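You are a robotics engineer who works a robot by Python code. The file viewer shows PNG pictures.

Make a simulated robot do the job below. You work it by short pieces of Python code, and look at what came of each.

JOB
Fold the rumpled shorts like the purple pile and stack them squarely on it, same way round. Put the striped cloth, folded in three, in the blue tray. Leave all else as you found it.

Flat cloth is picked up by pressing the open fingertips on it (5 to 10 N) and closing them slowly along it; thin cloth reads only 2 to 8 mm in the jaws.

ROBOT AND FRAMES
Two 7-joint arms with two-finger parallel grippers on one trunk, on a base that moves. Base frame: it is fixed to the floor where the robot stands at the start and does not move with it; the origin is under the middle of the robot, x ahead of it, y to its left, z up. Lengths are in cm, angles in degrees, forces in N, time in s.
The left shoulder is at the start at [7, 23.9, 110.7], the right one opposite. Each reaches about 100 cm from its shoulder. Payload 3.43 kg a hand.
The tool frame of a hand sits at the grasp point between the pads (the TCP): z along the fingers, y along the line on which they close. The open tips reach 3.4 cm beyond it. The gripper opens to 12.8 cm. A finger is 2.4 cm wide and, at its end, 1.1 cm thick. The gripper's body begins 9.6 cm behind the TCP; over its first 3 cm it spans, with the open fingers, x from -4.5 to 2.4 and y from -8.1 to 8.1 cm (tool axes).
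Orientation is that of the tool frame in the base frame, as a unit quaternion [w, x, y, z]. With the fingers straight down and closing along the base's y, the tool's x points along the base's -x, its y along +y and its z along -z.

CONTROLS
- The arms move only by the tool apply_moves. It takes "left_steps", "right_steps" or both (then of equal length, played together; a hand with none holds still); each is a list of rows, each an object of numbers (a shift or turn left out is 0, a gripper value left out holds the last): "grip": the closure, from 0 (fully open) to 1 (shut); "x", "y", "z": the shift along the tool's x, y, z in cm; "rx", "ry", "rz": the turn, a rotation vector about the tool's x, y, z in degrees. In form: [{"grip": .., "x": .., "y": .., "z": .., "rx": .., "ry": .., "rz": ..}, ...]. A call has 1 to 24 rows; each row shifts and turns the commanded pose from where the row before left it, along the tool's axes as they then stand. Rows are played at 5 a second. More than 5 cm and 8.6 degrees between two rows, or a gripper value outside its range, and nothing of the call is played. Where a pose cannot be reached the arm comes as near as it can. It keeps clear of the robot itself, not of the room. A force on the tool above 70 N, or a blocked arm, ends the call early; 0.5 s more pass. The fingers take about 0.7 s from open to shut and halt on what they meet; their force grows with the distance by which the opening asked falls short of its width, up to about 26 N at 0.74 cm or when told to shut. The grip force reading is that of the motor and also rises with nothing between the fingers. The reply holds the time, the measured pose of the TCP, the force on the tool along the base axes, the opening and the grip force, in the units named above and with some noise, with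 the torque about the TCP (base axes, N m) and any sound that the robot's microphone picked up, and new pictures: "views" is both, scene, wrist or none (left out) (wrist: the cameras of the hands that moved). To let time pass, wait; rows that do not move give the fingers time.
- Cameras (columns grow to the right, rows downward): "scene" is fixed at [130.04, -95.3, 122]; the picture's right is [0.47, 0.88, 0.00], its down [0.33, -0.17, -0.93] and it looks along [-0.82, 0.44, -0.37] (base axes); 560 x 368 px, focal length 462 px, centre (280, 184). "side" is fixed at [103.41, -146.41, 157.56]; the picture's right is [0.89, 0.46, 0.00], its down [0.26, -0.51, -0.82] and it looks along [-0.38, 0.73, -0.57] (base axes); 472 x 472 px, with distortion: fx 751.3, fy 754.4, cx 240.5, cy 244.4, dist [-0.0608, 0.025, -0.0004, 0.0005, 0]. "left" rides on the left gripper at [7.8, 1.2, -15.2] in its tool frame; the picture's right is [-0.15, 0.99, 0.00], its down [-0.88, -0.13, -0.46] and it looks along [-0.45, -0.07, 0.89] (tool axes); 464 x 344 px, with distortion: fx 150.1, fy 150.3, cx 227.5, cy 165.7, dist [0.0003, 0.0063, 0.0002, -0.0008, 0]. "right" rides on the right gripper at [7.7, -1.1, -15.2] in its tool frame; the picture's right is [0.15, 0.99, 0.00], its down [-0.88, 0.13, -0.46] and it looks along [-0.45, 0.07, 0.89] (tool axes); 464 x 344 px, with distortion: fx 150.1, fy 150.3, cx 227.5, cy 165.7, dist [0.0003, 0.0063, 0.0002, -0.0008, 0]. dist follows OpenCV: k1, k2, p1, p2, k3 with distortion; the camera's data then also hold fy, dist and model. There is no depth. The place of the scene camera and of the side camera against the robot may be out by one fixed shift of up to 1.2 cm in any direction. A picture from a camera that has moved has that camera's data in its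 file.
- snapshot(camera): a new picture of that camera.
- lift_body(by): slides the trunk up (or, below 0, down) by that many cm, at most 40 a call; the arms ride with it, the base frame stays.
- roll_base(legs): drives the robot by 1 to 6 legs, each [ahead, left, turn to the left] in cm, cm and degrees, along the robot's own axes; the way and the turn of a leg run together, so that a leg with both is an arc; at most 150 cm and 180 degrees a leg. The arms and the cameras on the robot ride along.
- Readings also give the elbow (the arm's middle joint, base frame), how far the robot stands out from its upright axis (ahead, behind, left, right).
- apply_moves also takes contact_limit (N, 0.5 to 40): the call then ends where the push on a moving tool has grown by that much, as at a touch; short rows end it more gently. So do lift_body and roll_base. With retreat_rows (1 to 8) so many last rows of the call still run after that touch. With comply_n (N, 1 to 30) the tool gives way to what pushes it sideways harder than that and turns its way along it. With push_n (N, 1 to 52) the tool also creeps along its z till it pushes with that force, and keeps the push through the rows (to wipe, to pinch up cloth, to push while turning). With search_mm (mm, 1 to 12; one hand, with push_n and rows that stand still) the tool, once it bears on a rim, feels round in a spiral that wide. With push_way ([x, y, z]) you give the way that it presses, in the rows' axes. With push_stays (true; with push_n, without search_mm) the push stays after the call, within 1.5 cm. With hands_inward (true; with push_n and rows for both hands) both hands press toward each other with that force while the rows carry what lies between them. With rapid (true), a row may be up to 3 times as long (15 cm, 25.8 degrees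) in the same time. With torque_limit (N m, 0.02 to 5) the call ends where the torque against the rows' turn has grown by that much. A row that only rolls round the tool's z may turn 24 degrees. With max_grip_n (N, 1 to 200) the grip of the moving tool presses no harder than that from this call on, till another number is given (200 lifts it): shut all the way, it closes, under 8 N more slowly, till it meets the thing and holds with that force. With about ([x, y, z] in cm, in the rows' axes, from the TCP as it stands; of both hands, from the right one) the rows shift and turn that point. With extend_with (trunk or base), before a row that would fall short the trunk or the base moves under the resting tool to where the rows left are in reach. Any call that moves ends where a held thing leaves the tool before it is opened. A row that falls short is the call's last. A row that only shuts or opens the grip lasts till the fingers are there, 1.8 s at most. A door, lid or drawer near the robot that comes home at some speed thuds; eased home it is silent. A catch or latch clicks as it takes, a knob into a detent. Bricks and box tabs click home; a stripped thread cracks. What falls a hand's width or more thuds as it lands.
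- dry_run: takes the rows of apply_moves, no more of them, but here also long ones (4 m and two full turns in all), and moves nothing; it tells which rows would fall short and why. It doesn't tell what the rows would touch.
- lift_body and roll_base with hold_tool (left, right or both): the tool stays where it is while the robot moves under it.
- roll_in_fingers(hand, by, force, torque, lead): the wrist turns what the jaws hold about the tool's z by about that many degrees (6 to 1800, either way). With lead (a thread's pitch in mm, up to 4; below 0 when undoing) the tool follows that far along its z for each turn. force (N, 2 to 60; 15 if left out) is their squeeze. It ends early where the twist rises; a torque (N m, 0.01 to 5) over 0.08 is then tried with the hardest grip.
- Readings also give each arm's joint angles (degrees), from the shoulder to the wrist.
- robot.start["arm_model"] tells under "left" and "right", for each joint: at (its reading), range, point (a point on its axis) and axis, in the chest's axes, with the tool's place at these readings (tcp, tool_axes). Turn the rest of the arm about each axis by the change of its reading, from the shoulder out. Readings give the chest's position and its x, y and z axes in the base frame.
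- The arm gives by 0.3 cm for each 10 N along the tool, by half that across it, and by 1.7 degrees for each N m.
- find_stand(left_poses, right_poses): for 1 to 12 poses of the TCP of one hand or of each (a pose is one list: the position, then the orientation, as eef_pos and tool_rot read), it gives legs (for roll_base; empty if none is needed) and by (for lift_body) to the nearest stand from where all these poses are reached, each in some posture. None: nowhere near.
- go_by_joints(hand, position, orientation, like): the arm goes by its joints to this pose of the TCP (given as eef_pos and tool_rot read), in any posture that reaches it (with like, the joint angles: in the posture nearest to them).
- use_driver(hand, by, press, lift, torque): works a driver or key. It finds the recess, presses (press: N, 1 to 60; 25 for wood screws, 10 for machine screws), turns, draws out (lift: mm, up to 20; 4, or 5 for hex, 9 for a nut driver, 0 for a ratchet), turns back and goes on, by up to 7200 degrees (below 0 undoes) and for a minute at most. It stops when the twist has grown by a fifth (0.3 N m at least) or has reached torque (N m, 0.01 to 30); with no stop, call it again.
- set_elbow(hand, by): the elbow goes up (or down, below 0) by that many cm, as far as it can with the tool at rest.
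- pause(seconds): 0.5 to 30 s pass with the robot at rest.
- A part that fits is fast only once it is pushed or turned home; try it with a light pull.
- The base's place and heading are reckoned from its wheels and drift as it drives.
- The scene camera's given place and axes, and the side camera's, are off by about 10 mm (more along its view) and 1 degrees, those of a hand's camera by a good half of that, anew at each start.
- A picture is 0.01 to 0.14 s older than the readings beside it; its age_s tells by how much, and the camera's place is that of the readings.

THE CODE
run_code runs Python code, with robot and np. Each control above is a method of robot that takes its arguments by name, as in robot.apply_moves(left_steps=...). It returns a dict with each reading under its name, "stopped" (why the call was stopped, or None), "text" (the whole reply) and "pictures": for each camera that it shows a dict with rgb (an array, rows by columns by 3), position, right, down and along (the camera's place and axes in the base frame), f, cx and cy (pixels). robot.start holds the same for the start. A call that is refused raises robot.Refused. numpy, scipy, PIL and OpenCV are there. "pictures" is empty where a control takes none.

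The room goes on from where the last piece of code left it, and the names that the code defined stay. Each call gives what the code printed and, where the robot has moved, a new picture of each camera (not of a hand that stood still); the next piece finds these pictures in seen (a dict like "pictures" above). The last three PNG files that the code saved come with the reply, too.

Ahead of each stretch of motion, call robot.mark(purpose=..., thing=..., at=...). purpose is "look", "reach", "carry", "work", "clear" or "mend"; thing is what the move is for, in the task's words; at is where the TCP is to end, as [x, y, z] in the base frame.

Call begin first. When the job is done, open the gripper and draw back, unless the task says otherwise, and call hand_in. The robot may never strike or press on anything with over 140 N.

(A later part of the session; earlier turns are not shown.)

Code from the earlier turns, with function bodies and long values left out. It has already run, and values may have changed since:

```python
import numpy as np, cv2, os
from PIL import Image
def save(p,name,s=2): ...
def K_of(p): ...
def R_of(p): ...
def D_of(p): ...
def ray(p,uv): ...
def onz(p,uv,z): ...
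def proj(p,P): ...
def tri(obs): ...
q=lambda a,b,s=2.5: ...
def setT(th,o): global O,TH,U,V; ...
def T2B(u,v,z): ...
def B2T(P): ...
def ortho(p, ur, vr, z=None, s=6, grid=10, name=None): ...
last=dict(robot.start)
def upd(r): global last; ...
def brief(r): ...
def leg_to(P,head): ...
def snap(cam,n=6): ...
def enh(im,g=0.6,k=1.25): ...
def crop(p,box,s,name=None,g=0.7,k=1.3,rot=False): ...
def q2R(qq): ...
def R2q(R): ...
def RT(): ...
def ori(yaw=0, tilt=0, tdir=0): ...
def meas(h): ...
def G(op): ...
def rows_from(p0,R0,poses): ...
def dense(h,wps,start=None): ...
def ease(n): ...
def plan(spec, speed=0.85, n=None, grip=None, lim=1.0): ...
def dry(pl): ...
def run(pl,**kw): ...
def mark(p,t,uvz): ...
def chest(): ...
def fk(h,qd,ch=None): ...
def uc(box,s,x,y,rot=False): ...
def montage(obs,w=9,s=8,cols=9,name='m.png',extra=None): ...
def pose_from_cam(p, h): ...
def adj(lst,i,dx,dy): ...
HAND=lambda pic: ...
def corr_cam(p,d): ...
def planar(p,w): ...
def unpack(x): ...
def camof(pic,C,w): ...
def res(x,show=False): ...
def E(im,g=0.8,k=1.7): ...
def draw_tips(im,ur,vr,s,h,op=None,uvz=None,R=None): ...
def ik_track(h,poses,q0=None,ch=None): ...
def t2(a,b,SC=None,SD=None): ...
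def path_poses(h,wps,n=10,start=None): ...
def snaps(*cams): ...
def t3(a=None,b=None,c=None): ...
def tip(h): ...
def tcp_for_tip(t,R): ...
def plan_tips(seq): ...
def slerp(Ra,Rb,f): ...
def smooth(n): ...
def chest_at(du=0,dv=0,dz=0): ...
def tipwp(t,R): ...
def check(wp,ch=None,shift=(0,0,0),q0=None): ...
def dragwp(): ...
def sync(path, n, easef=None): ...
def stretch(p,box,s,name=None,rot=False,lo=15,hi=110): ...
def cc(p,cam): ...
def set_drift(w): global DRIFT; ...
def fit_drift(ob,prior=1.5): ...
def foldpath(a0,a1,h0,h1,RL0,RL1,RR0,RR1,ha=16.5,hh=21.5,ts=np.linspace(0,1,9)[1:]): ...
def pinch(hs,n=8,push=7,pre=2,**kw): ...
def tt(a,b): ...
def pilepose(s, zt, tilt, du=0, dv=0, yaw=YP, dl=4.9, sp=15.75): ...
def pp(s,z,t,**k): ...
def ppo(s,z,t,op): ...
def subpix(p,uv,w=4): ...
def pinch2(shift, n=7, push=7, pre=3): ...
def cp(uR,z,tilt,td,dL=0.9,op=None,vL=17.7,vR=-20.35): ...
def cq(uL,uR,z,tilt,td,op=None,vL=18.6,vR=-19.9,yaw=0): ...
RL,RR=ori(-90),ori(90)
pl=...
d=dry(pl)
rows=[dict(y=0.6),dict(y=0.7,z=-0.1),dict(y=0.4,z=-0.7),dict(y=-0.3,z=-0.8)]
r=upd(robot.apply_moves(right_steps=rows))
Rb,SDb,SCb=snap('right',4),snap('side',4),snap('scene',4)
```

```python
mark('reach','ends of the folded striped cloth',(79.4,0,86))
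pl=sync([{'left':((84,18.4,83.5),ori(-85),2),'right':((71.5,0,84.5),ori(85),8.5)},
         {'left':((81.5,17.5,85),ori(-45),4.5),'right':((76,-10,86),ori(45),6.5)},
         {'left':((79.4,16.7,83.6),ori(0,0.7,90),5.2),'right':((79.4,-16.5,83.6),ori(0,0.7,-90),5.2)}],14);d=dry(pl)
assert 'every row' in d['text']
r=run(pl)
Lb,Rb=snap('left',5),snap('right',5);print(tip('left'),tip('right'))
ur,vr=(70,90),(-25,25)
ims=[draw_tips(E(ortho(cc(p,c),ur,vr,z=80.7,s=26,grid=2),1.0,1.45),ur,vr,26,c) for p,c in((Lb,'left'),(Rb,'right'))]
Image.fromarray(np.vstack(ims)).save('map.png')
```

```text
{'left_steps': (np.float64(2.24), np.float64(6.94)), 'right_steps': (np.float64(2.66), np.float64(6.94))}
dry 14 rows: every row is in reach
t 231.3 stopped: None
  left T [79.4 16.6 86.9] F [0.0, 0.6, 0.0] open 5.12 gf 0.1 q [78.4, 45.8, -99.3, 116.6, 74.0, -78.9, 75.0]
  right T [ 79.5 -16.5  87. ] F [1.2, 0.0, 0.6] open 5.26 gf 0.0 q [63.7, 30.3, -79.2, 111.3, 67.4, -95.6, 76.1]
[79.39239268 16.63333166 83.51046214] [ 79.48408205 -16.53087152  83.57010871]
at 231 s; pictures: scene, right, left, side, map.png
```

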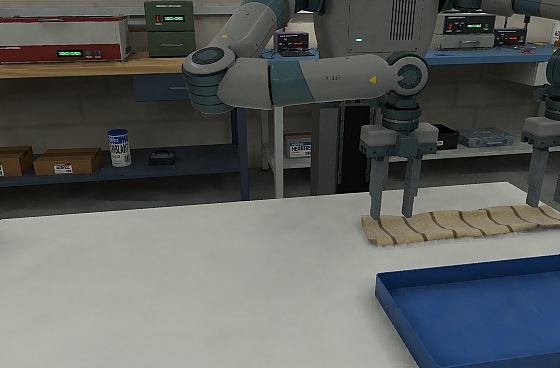

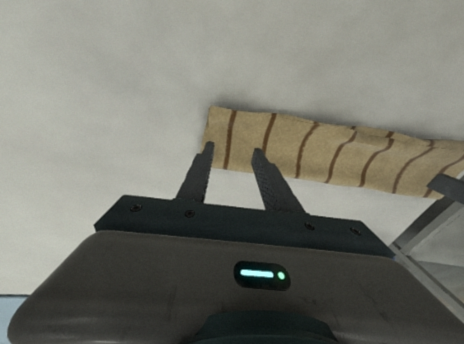

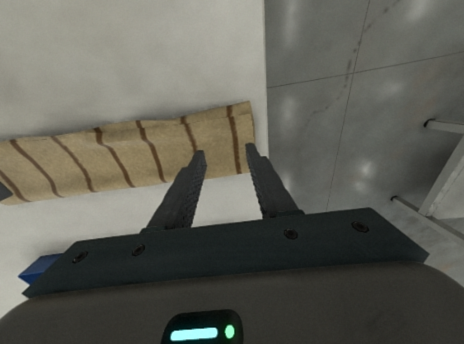

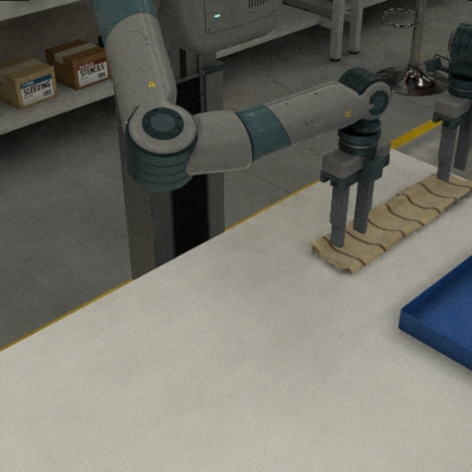

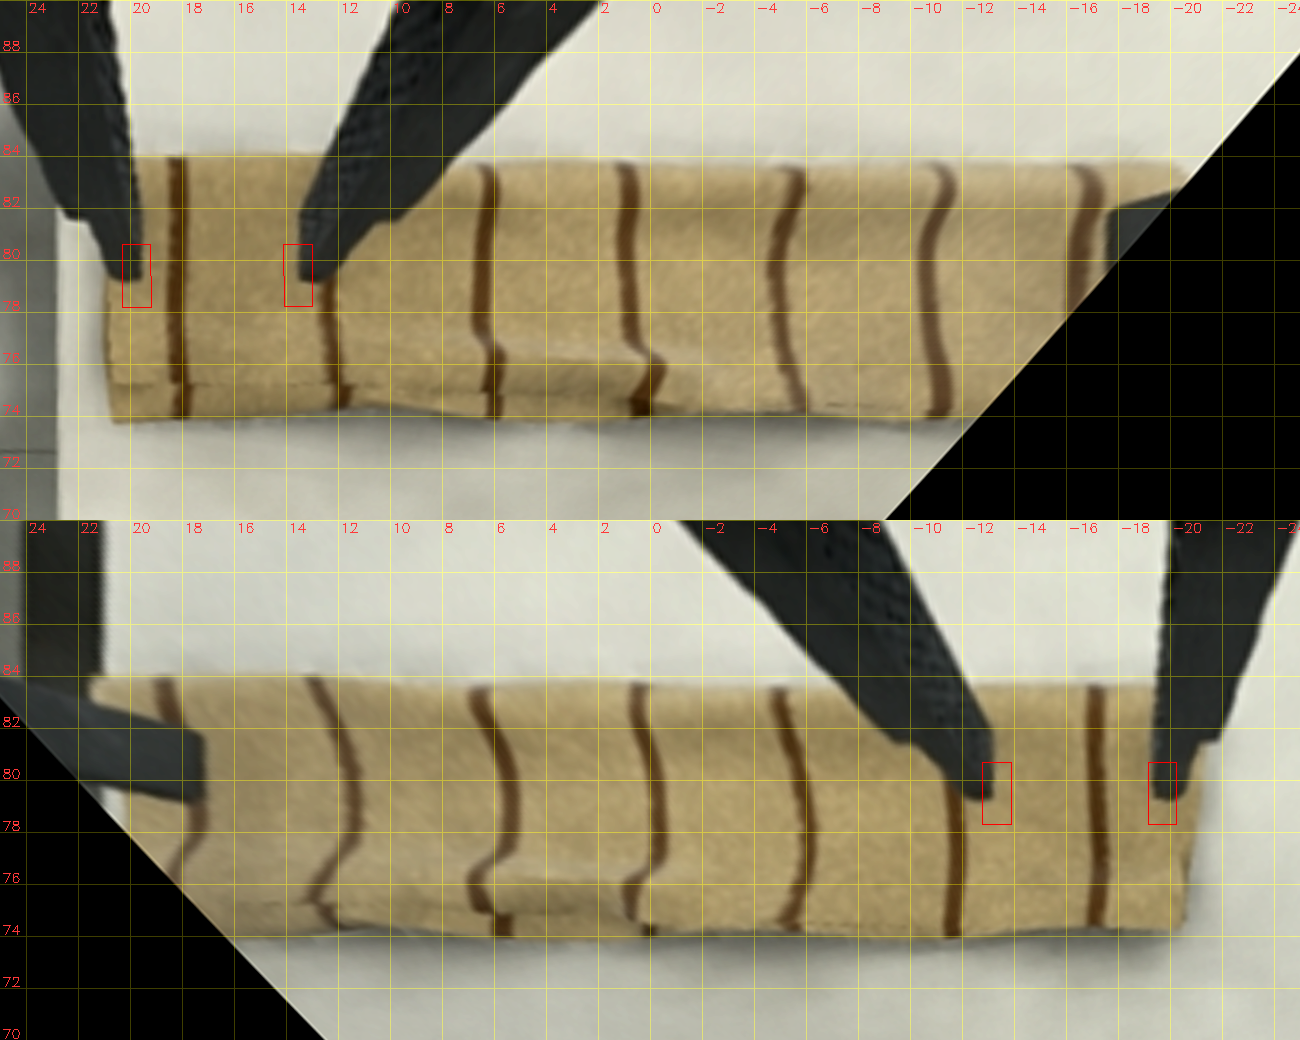

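```python
RL,RR=ori(0,0.7,90),ori(0,0.7,-90)
r=run(sync([{'left':((78.9,16.6,81.2),RL),'right':((78.9,-16.4,81.2),RR)}],3))
r=upd(robot.apply_moves(left_steps=[dict(z=0.3)]*5,right_steps=[dict(z=0.3)]*5,contact_limit=4));brief(r)
for h in('left','right'): print(h,'lean (u,v) deg',np.degrees([meas(h)[1].apply([0,0,1])@U,meas(h)[1].apply([0,0,1])@V]).round(2))
r=pinch2({'left':(0,-0.8),'right':(0,0.8)},n=10,push=8,pre=4)
Lb,Rb,SDb=snap('left',3),snap('right',3),snap('side',3);print(tip('left'),tip('right'))
Image.fromarray(np.hstack([crop(Lb,(130,90,290,210),4.3,g=0.9,k=1.5),crop(Rb,(180,90,340,210),4.3,g=0.9,k=1.5)])).save('m.png');crop(SDb,(290,150,472,290),6,'sd1.png',g=0.9,k=1.5);
```

```text
{'left_steps': (np.float64(0.79), np.float64(0.11)), 'right_steps': (np.float64(0.81), np.float64(0.09))}
t 232.4 stopped: None
  left T [78.9 16.5 84.6] F [0.3, 0.3, 0.1] open 5.12 gf 0.1 q [76.0, 45.4, -100.1, 115.8, 71.5, -77.4, 75.4]
  right T [ 78.9 -16.3  84.5] F [0.5, 0.2, 0.8] open 5.26 gf 0.0 q [62.2, 29.9, -81.3, 110.5, 65.1, -93.9, 76.3]
t 234.0 stopped: stopped in row 5 (right hand): the force on the tool changed by as much as was asked; the commanded pose now lies on the row's line, as far along as the tool got
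  left T [78.9 16.5 83.8] F [0.1, 0.0, 2.4] open 5.12 gf 0.1 q [75.1, 45.2, -100.2, 115.2, 70.8, -76.9, 75.1]
  right T [ 78.9 -16.3  83.8] F [0.6, 0.3, 2.2] open 5.16 gf 0.0 q [61.5, 29.8, -81.5, 109.9, 64.4, -93.3, 75.9]
left lean (u,v) deg [-0.05  0.92]
right lean (u,v) deg [ 0.07 -1.03]
t 237.7 stopped: None
  left T [78.9 14.7 83.8] F [1.3, 2.1, 7.2] open 0.44 gf 26.9 q [74.7, 42.9, -99.6, 114.8, 70.4, -77.7, 77.1]
  right T [ 78.9 -14.5  83.7] F [-0.5, -2.0, 7.1] open 0.6 gf 5.6 q [61.5, 27.3, -81.5, 108.5, 64.2, -94.0, 76.7]
[78.95431554 14.71550121 80.44039432] [ 78.92583013 -14.577821    80.34046214]
at 238 s; pictures: scene, right, left, side, m.png, sd1.png
```

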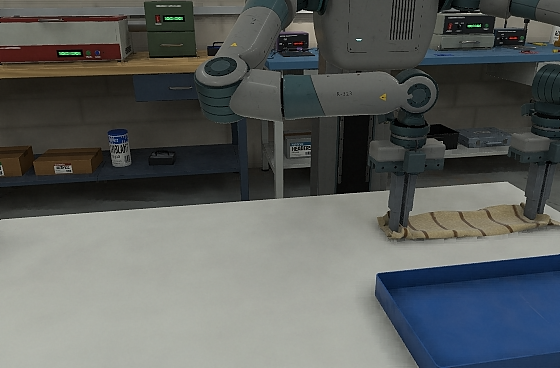

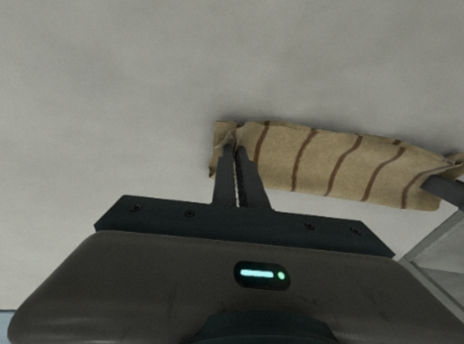

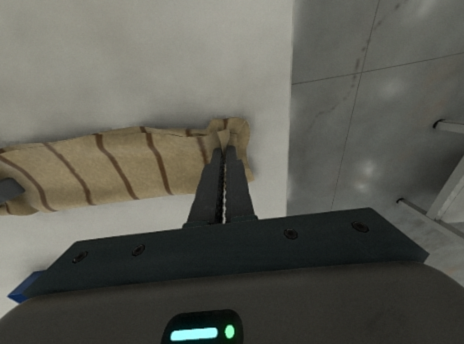

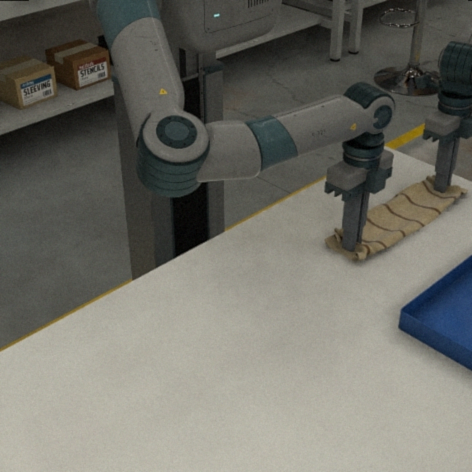

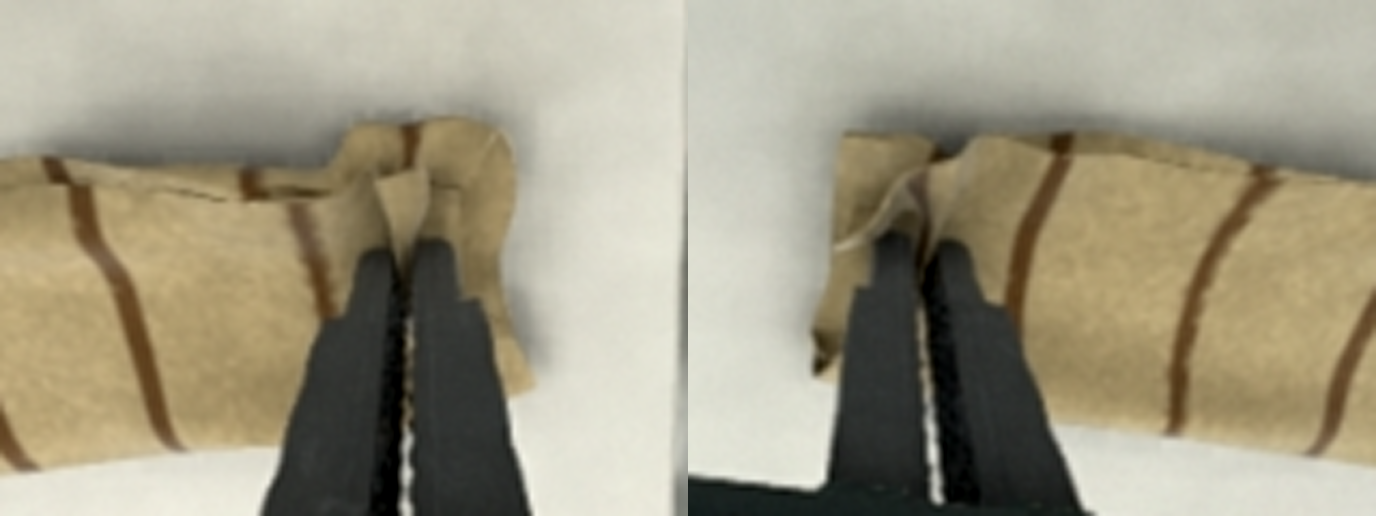

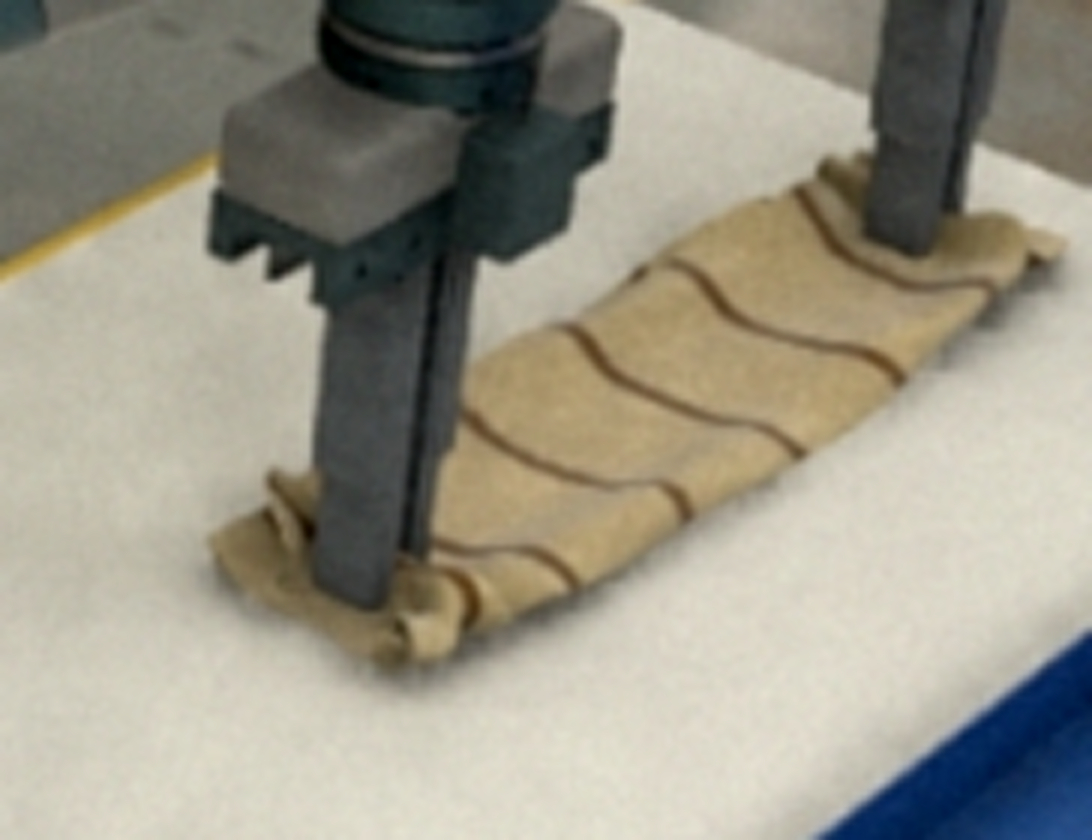

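```python
print(tip('left'),tip('right'))
print(last.keys())
```

```text
[78.95431554 14.71550121 80.44039432] [ 78.92583013 -14.577821    80.34046214]
dict_keys(['stopped', 'text', 'clock', 'left_eef_pos', 'left_tool_rot', 'left_contact_force', 'left_moment', 'left_opening', 'left_gripper_force', 'left_joint angles', 'left_elbow', 'right_eef_pos', 'right_tool_rot', 'right_contact_force', 'right_moment', 'right_opening', 'right_gripper_force', 'right_joint angles', 'right_elbow', 'trunk travel left (down, up)', 'robot x, y, heading', 'stands out', 'chest position', 'chest axes', 'pictures', 'arm_model', "left joints allow a turn about the tool's z of", "right joints allow a turn about the tool's z of", 'stopped in row 5 (left hand)', 'left_mean force', 'right_mean force', 'stopped in row 5 (right hand)', 'stopped in row 6 (left hand)', 'stopped in row 4 (left hand)', 'left_still pressing with'])
at 238 s; pictures: none, as the robot has not moved
```

```python
ps=snap('scene',6);pd=snap('side',6);pl_=snap('left',4);pr_=snap('right',4)
a=ortho(cc(ps,'scene'),(62,124),(-34,28),z=80.3,s=10,grid=5,name='o1.png')
im=np.hstack([pl_['rgb'],pr_['rgb']]);Image.fromarray(cv2.resize(im,None,fx=1.8,fy=1.8,interpolation=cv2.INTER_CUBIC)).save('w.png')
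Image.fromarray(cv2.resize(ps['rgb'],None,fx=2.4,fy=2.4,interpolation=cv2.INTER_CUBIC)).save('s.png')
```

```text
at 238 s; pictures: o1.png, w.png, s.png
```

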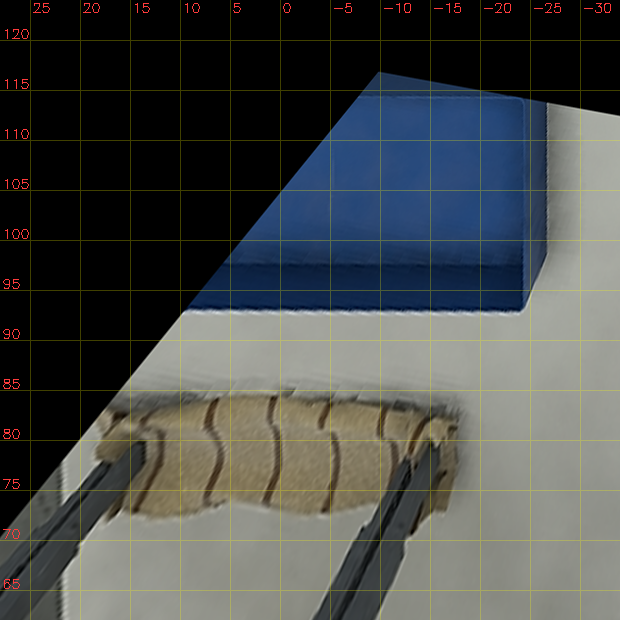

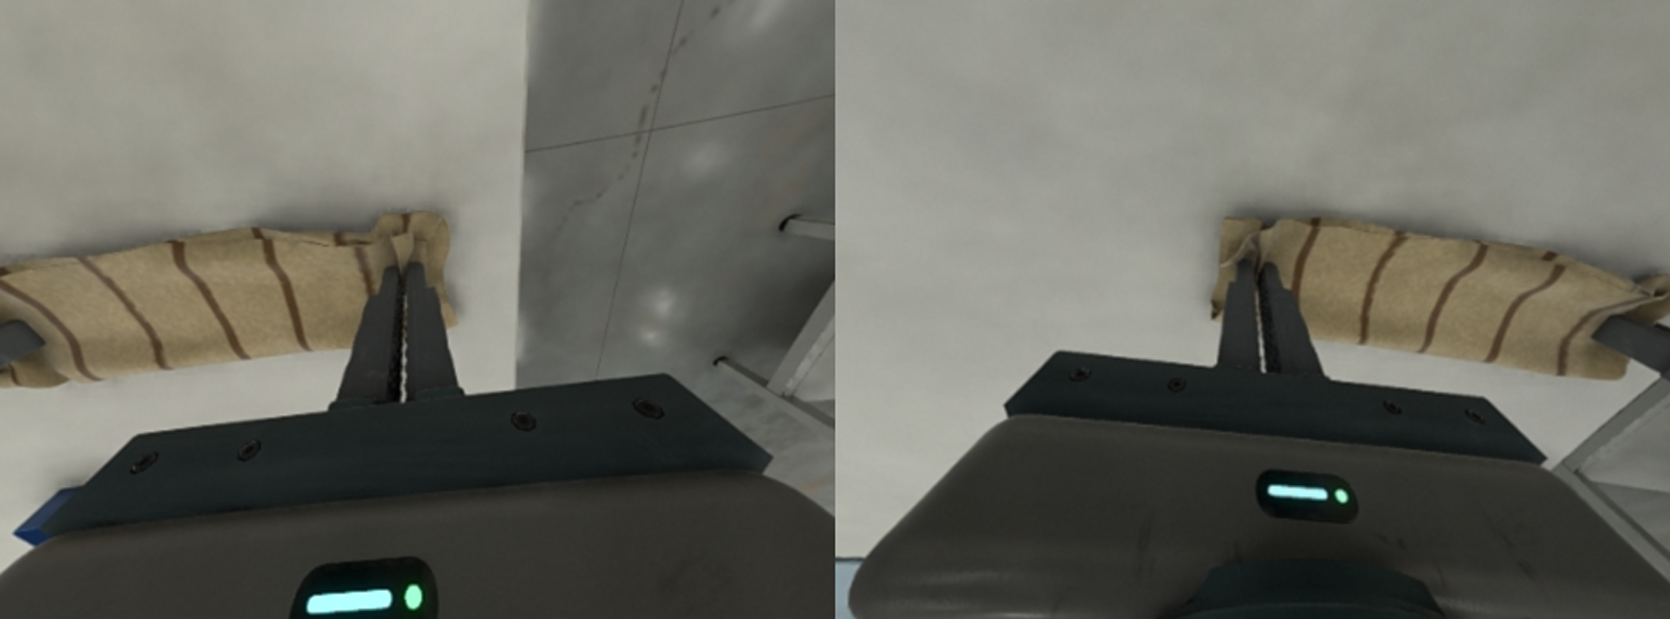

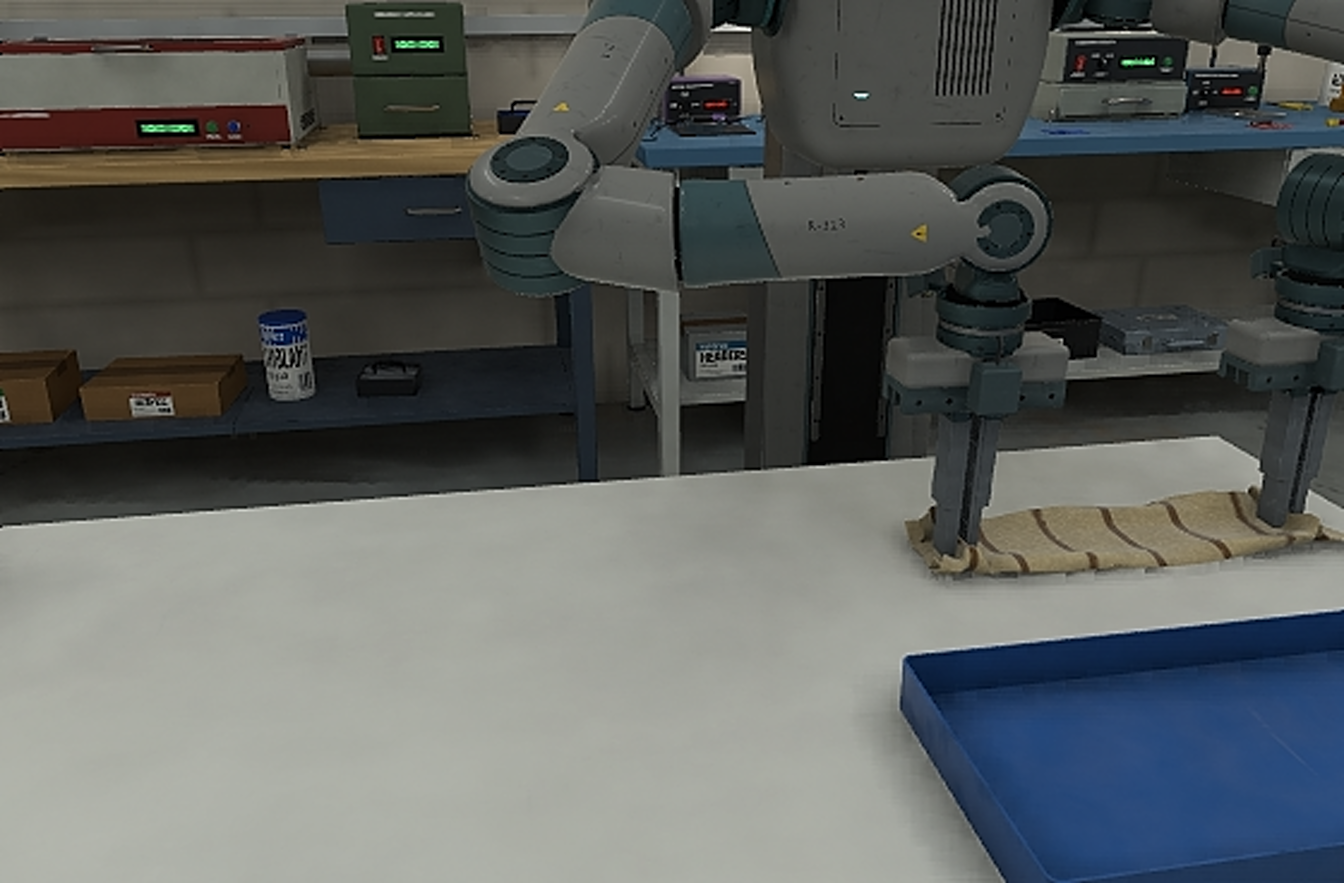

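```python
mark('carry','striped cloth',(107.3,-2.9,83.8))
RL1=ori(0,1.5,20);RR1=ori(0,1.5,-20)
path=[{'left':((79.1,14.6,83.5),RL),'right':((79.1,-14.5,83.5),RR)},
      {'left':((83.0,14.1,89.0),RL1),'right':((83.0,-14.9,89.0),RR1)}]
pl=sync(path,9)
d=dry(pl)
if 'every row' in d['text']:
    r=run(pl)
    ps=snap('scene',6);pd=snap('side',6);pl_=snap('left',4);pr_=snap('right',4)
    im=np.hstack([pl_['rgb'],pr_['rgb']]);Image.fromarray(cv2.resize(im,None,fx=1.8,fy=1.8,interpolation=cv2.INTER_CUBIC)).save('w.png')
    crop(ps,(340,130,560,300),6,'s.png',g=0.8,k=1.2)
    print(tip('left'),tip('right'))
```

```text
{'left_steps': (np.float64(1.39), np.float64(0.26)), 'right_steps': (np.float64(1.38), np.float64(0.26))}
dry 9 rows: every row is in reach
t 240.1 stopped: None
  left T [82.9 14.  92.1] F [0.5, 0.0, -0.4] open 0.43 gf 25.7 q [82.5, 42.3, -95.6, 113.0, 79.4, -82.2, 72.9]
  right T [ 82.9 -14.8  92.1] F [0.7, 0.2, 0.3] open 0.36 gf 26.1 q [68.2, 27.1, -76.2, 107.6, 70.7, -98.7, 75.2]
[82.98718921 14.04503028 88.69055059] [ 82.98656373 -14.84631946  88.66114907]
at 240 s; pictures: scene, right, left, side, w.png, s.png
```

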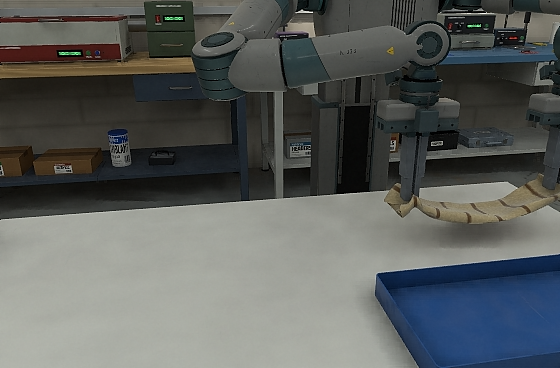

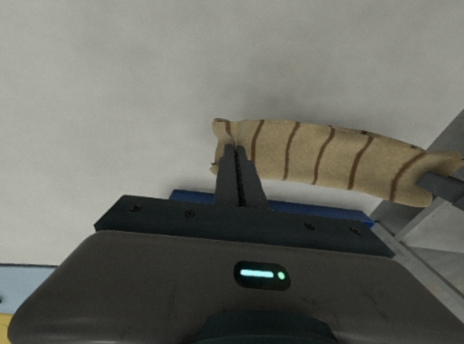

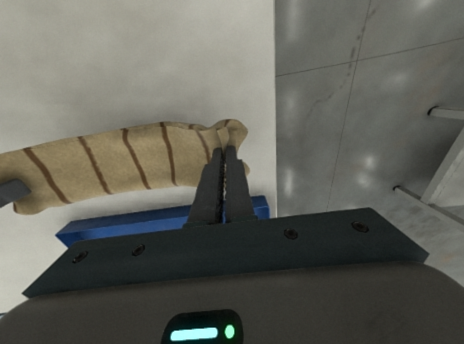

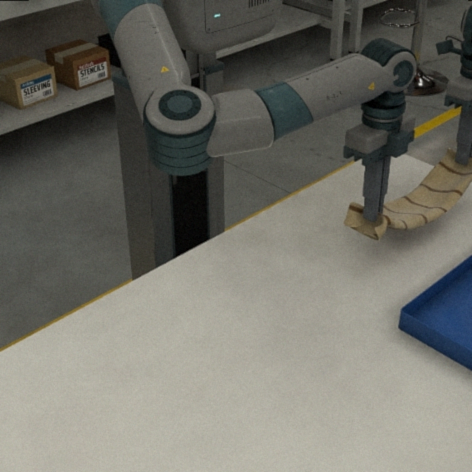

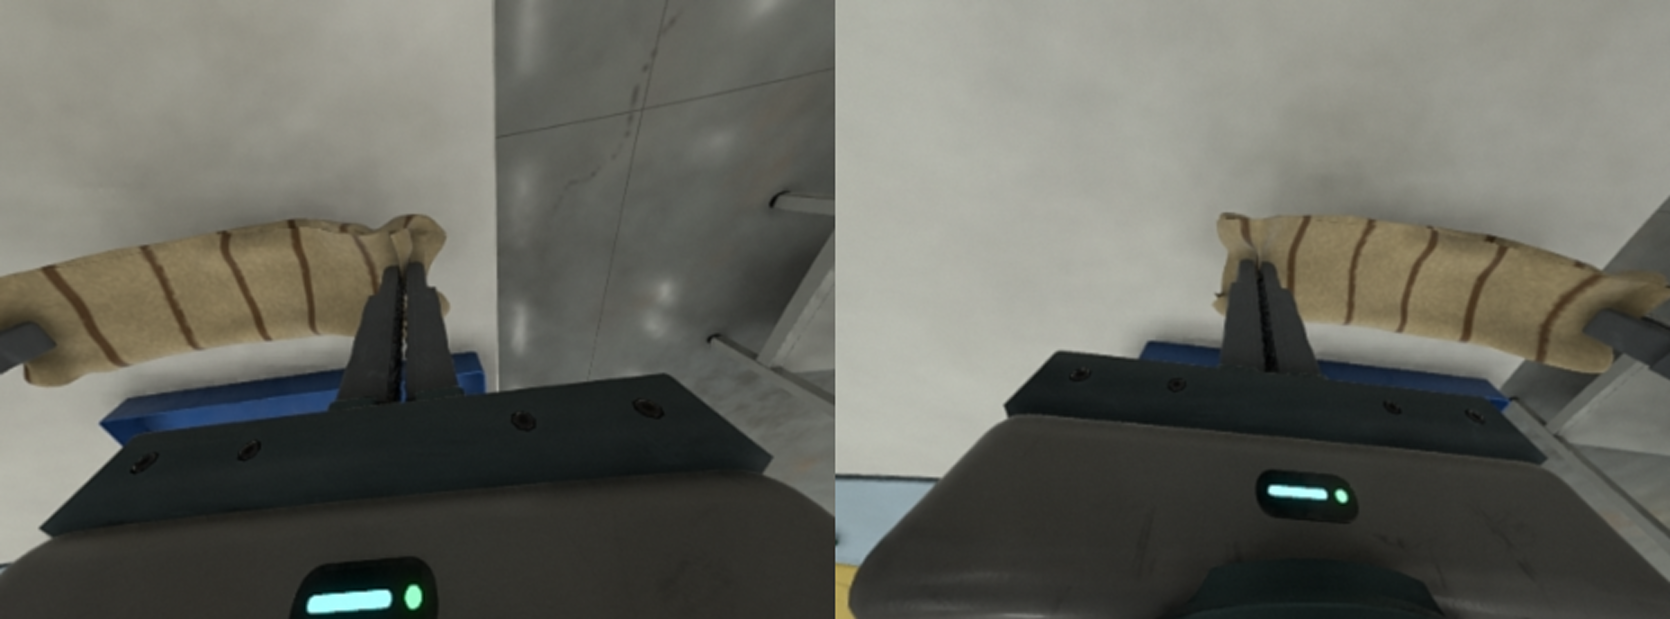

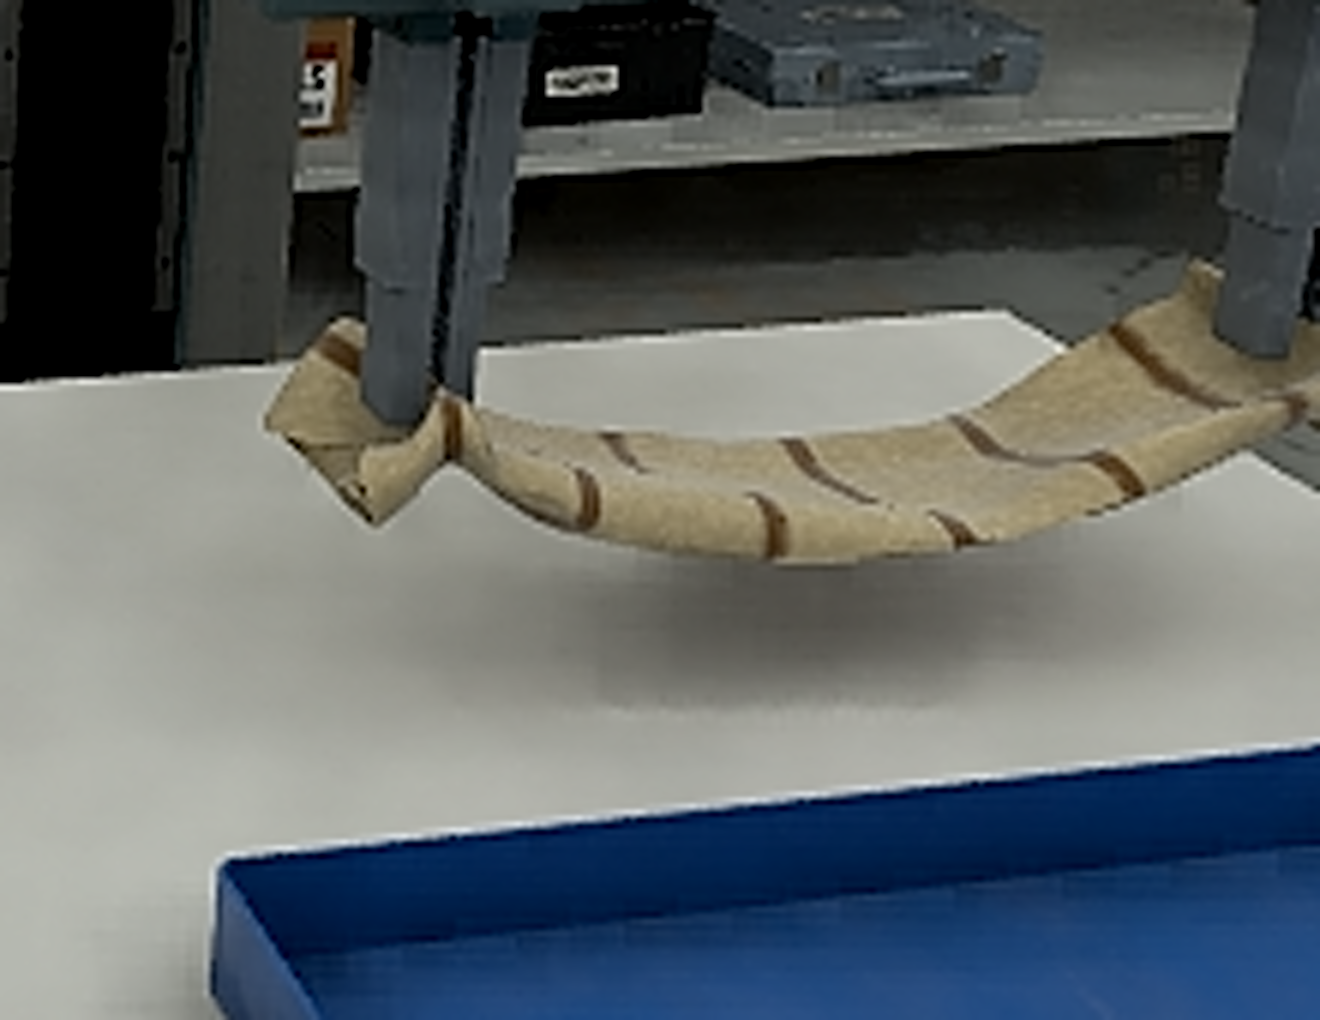

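```python
c=cc(ps,'scene')
for z in (83,84,85,86):
    print(z,B2T(onz(c,(478.3,223.7),z)).round(1))
def carrypath(tl,ut=107.3):
    R2=ori(0,tl*0.6,0);R3=ori(0,tl,0)
    return [{'left':((91,13.3,91.5),ori(0,tl*0.35,0)),'right':((91,-15.9,91.5),ori(0,tl*0.35,0))},
      {'left':((102.5,12.1,90.8),ori(0,tl*0.85,0)),'right':((102.5,-17.2,90.8),ori(0,tl*0.85,0))},
      {'left':((ut-0.2,11.75,86.5),R3),'right':((ut-0.2,-17.55,86.5),R3)},
      {'left':((ut,11.75,82.0),R3),'right':((ut,-17.55,82.0),R3)}]
for tl in (0.01,3,6,9):
    p_=carrypath(tl)
    R3=ori(0,tl,0)
    p_.append({'left':((107.3,11.75,80.2),R3),'right':((107.3,-17.55,80.2),R3)})
    p_.append({'left':((107.3,14.5,80.2),R3),'right':((107.3,-20.3,80.2),R3)})
    print(tl);dry(sync(p_,24))
```

```text
83 [84.5 -1.2 83. ]
84 [86.3 -2.4 84. ]
85 [88.1 -3.7 85. ]
86 [89.8 -4.9 86. ]
0.01
{'left_steps': (np.float64(1.8), np.float64(0.2)), 'right_steps': (np.float64(1.8), np.float64(0.27))}
dry 24 rows: every row is in reach
3
{'left_steps': (np.float64(1.79), np.float64(0.2)), 'right_steps': (np.float64(1.79), np.float64(0.2))}
dry 24 rows: every row is in reach
6
{'left_steps': (np.float64(1.79), np.float64(0.4)), 'right_steps': (np.float64(1.79), np.float64(0.4))}
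dry 24 rows: every row is in reach
9
{'left_steps': (np.float64(1.79), np.float64(0.6)), 'right_steps': (np.float64(1.79), np.float64(0.6))}
dry 24 rows: every row is in reach
at 240 s; pictures: scene, side
```

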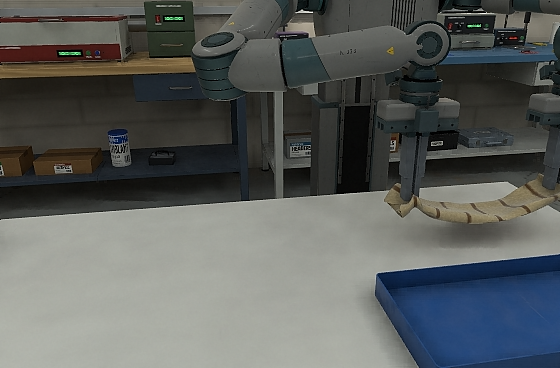

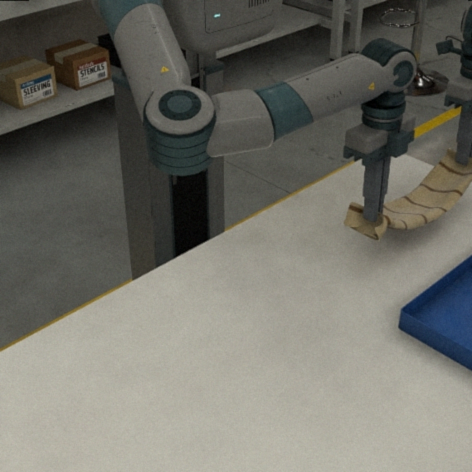

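```python
mark('carry','striped cloth',(107.3,-2.9,83.8))
pl=sync(carrypath(3),24)
d=dry(pl)
if 'every row' in d['text']:
    r=run(pl)
    ps=snap('scene',6);pd=snap('side',6);pl_=snap('left',4);pr_=snap('right',4)
    im=np.hstack([pl_['rgb'],pr_['rgb']]);Image.fromarray(cv2.resize(im,None,fx=1.8,fy=1.8,interpolation=cv2.INTER_CUBIC)).save('w.png')
    a=ortho(cc(pl_,'left'),(90,122),(-30,26),z=80.5,s=14,grid=5);b=ortho(cc(pr_,'right'),(90,122),(-30,26),z=80.5,s=14,grid=5)
    Image.fromarray(E(np.vstack([a,b]),0.8,1.2)).save('o.png')
    print(tip('left'),tip('right'))
```

```text
{'left_steps': (np.float64(1.56), np.float64(0.17)), 'right_steps': (np.float64(1.56), np.float64(0.17))}
dry 24 rows: every row is in reach
t 246.1 stopped: None
  left T [107.1  11.9  85.4] F [0.2, 0.2, -0.1] open 0.43 gf 26.0 q [78.2, 17.1, -93.2, 48.9, 83.8, -74.7, 34.7]
  right T [107.1 -17.5  85.4] F [0.4, 0.3, 0.2] open 0.36 gf 26.0 q [72.8, 6.8, -75.7, 39.9, 68.0, -81.7, 30.3]
[107.31797914  11.89502858  82.05512727] [107.29698035 -17.52413176  82.02484526]
at 246 s; pictures: scene, right, left, side, w.png, o.png
```

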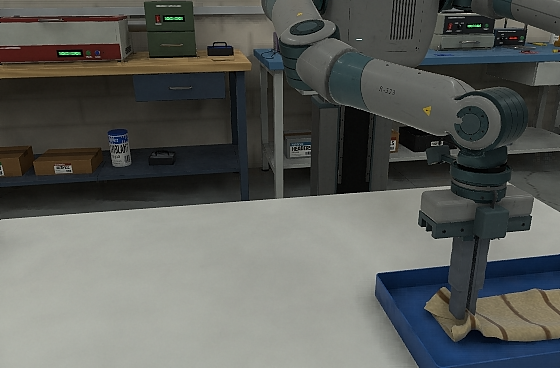

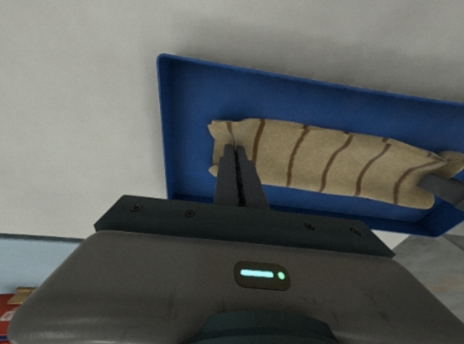

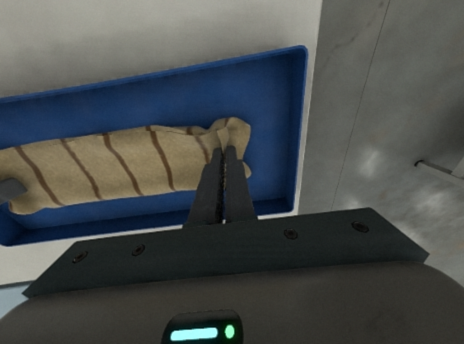

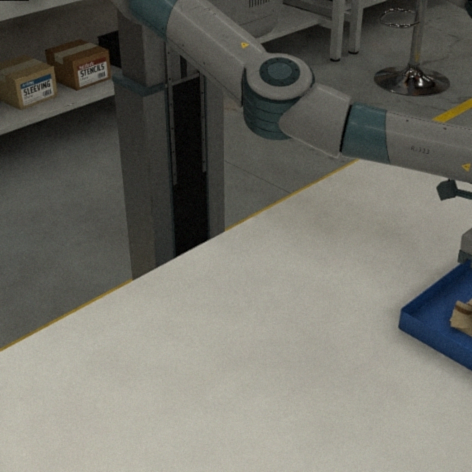

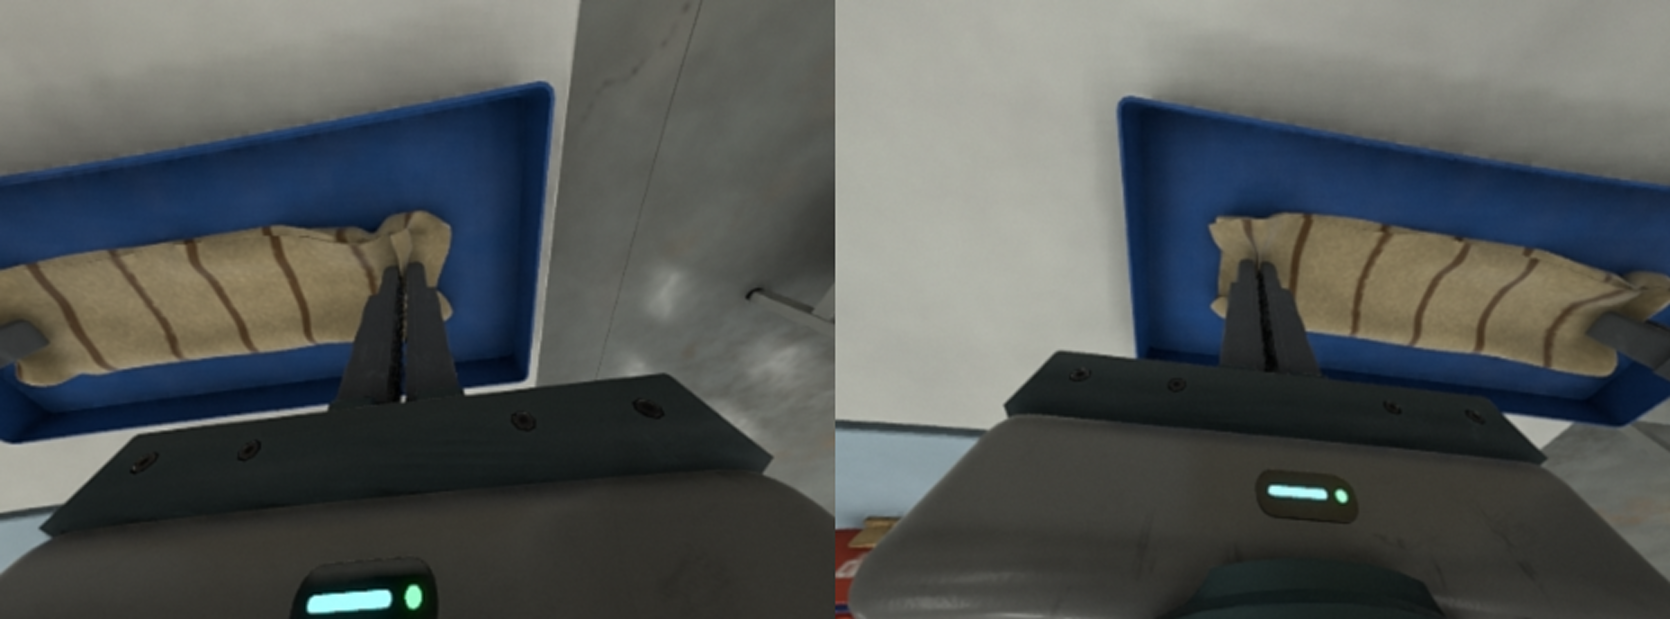

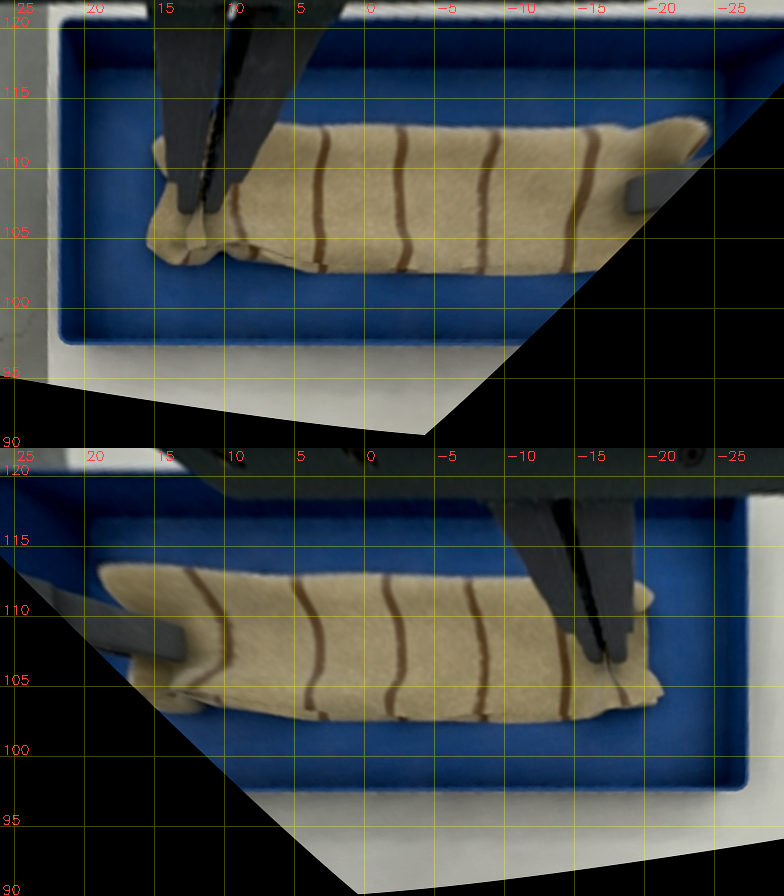

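```python
R3=ori(0,2.0,0)
mark('carry','striped cloth',(107.2,-2.9,84.1))
pl=sync([{'left':((107.3,11.85,80.3),R3),'right':((107.3,-17.6,80.3),R3)}],8,easef=lambda n:np.arange(1,n+1)/n)
r=run(pl,contact_limit=3.5)
print(r['text'][:900]);print(tip('left'),tip('right'))
```

```text
{'left_steps': (np.float64(0.22), np.float64(0.14)), 'right_steps': (np.float64(0.22), np.float64(0.14))}
t 248.1 stopped: stopped in row 8 (right hand): the force on the tool changed by as much as was asked; the commanded pose now lies on the row's line, as far along as the tool got
  left T [107.1  11.8  84.3] F [0.4, 0.0, 2.3] open 0.43 gf 25.9 q [77.2, 15.7, -92.8, 45.9, 83.9, -74.7, 33.3]
  right T [107.2 -17.6  84.3] F [0.7, 0.5, 2.6] open 0.36 gf 25.8 q [72.4, 5.3, -75.3, 35.9, 68.0, -80.9, 27.9]
clock: 248.1
left_eef_pos: [106.0, -25.66, 84.29]
left_tool_rot: [0.021, 0.172, 0.985, -0.004]
left_contact_force: [0.4, 0.0, 2.3]
left_moment: [0.04, -0.02, 0.0]
left_opening: 0.43
left_gripper_force: 25.9
left_joint angles: [77.2, 15.7, -92.8, 45.9, 83.9, -74.7, 33.3]
left_elbow: [82.2, -1.0, 116.2]
right_eef_pos: [95.86, -53.28, 84.33]
right_tool_rot: [0.02, 0.174, 0.985, -0.004]
right_contact_force: [0.7, 0.5, 2.6]
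right_moment: [0.02, 0.15, -0.04]
right_opening: 0.36
right_gripper_force: 25.8
right_joint angles: [72.4, 5.3, -75.3, 35.9, 68.0, -80.9, 27.9]
right_elbow: [61.0, -54.2, 113.5]
left joints allow a turn about the tool's z of: [200.0, -140.0]
right joints allow a turn about the tool's z of: [150.0, -200.0]
trunk travel left (down, up): [-73.7, 20.3]
robot x, y, heading: [25.5, -13.43, -21.7]
stands out: [85.0, 30.0, 40.0, 33.0]
chest position: [26.15, -13.47, 125.66]
chest 
[107.29147643  11.8260293   80.89310677] [107.32644597 -17.59794135  80.93282621]
at 248 s; pictures: scene, right, left, side
```

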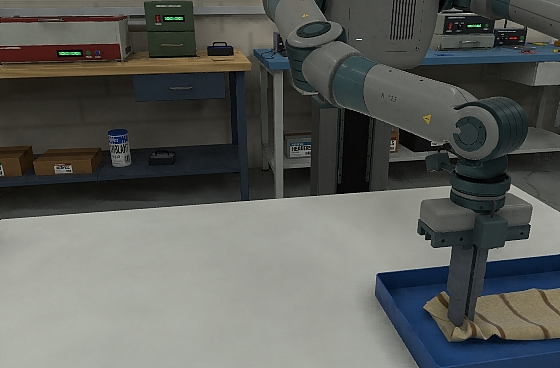

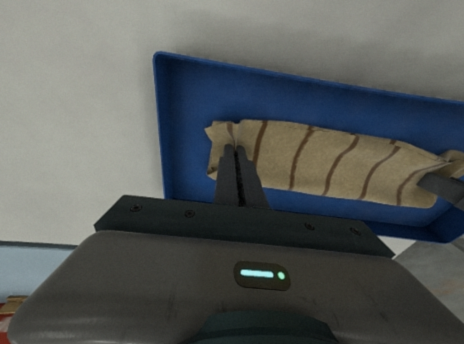

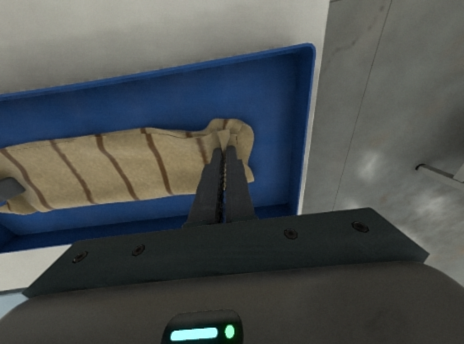

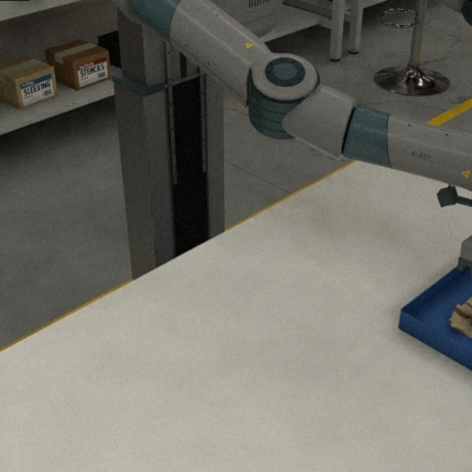

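```python
for h in('left','right'):
    p,R=meas(h);print(h,[np.round([R.apply(e)@U,R.apply(e)@V,R.apply(e)[2]],3) for e in np.eye(3)])
```

```text
left [array([-0.999, -0.008, -0.043]), array([-0.007,  1.   , -0.001]), array([ 0.043, -0.   , -0.999])]
right [array([-0.999, -0.004, -0.041]), array([-0.004,  1.   , -0.001]), array([ 0.041, -0.001, -0.999])]
at 248 s; pictures: none, as the robot has not moved
```

```python
mark('work','striped cloth',(107.2,-2.9,84.2))
n=9;OP=5.4;pl={}
for h,sg in(('left',1),('right',-1)):
    o=last[h+'_opening']
    pl[h+'_steps']=[dict(grip=G(o+(OP-o)*(i+1)/n),y=sg*(OP-o)/2/n) for i in range(n)]+[dict()]
r=upd(robot.apply_moves(**pl,push_n=4));brief(r);print(tip('left'),tip('right'))
ps=snap('scene',6);pl_=snap('left',4);pr_=snap('right',4)
im=np.hstack([pl_['rgb'],pr_['rgb']]);Image.fromarray(cv2.resize(im,None,fx=1.8,fy=1.8,interpolation=cv2.INTER_CUBIC)).save('w.png')
a=ortho(cc(pl_,'left'),(94,120),(-30,26),z=80.8,s=18,grid=5);b=ortho(cc(pr_,'right'),(94,120),(-30,26),z=80.8,s=18,grid=5)
Image.fromarray(E(np.vstack([a,b]),0.8,1.2)).save('o.png')
crop(ps,(370,250,560,368),7,'s.png',g=0.8,k=1.2);
```

```text
t 250.7 stopped: None
  left T [107.2  14.2  84.2] F [-0.6, -1.5, 3.5] open 5.4 gf 0.0 q [76.8, 17.4, -92.1, 45.6, 83.7, -75.0, 31.3]
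  right T [107.2 -20.   84.2] F [2.1, 2.0, 3.6] open 5.36 gf 0.0 q [72.0, 7.6, -74.6, 37.1, 68.0, -81.2, 26.5]
[107.32884877  14.22041028  80.7522097 ] [107.27403915 -20.00558948  80.7922633 ]
at 251 s; pictures: scene, right, left, side, w.png, o.png, s.png
```

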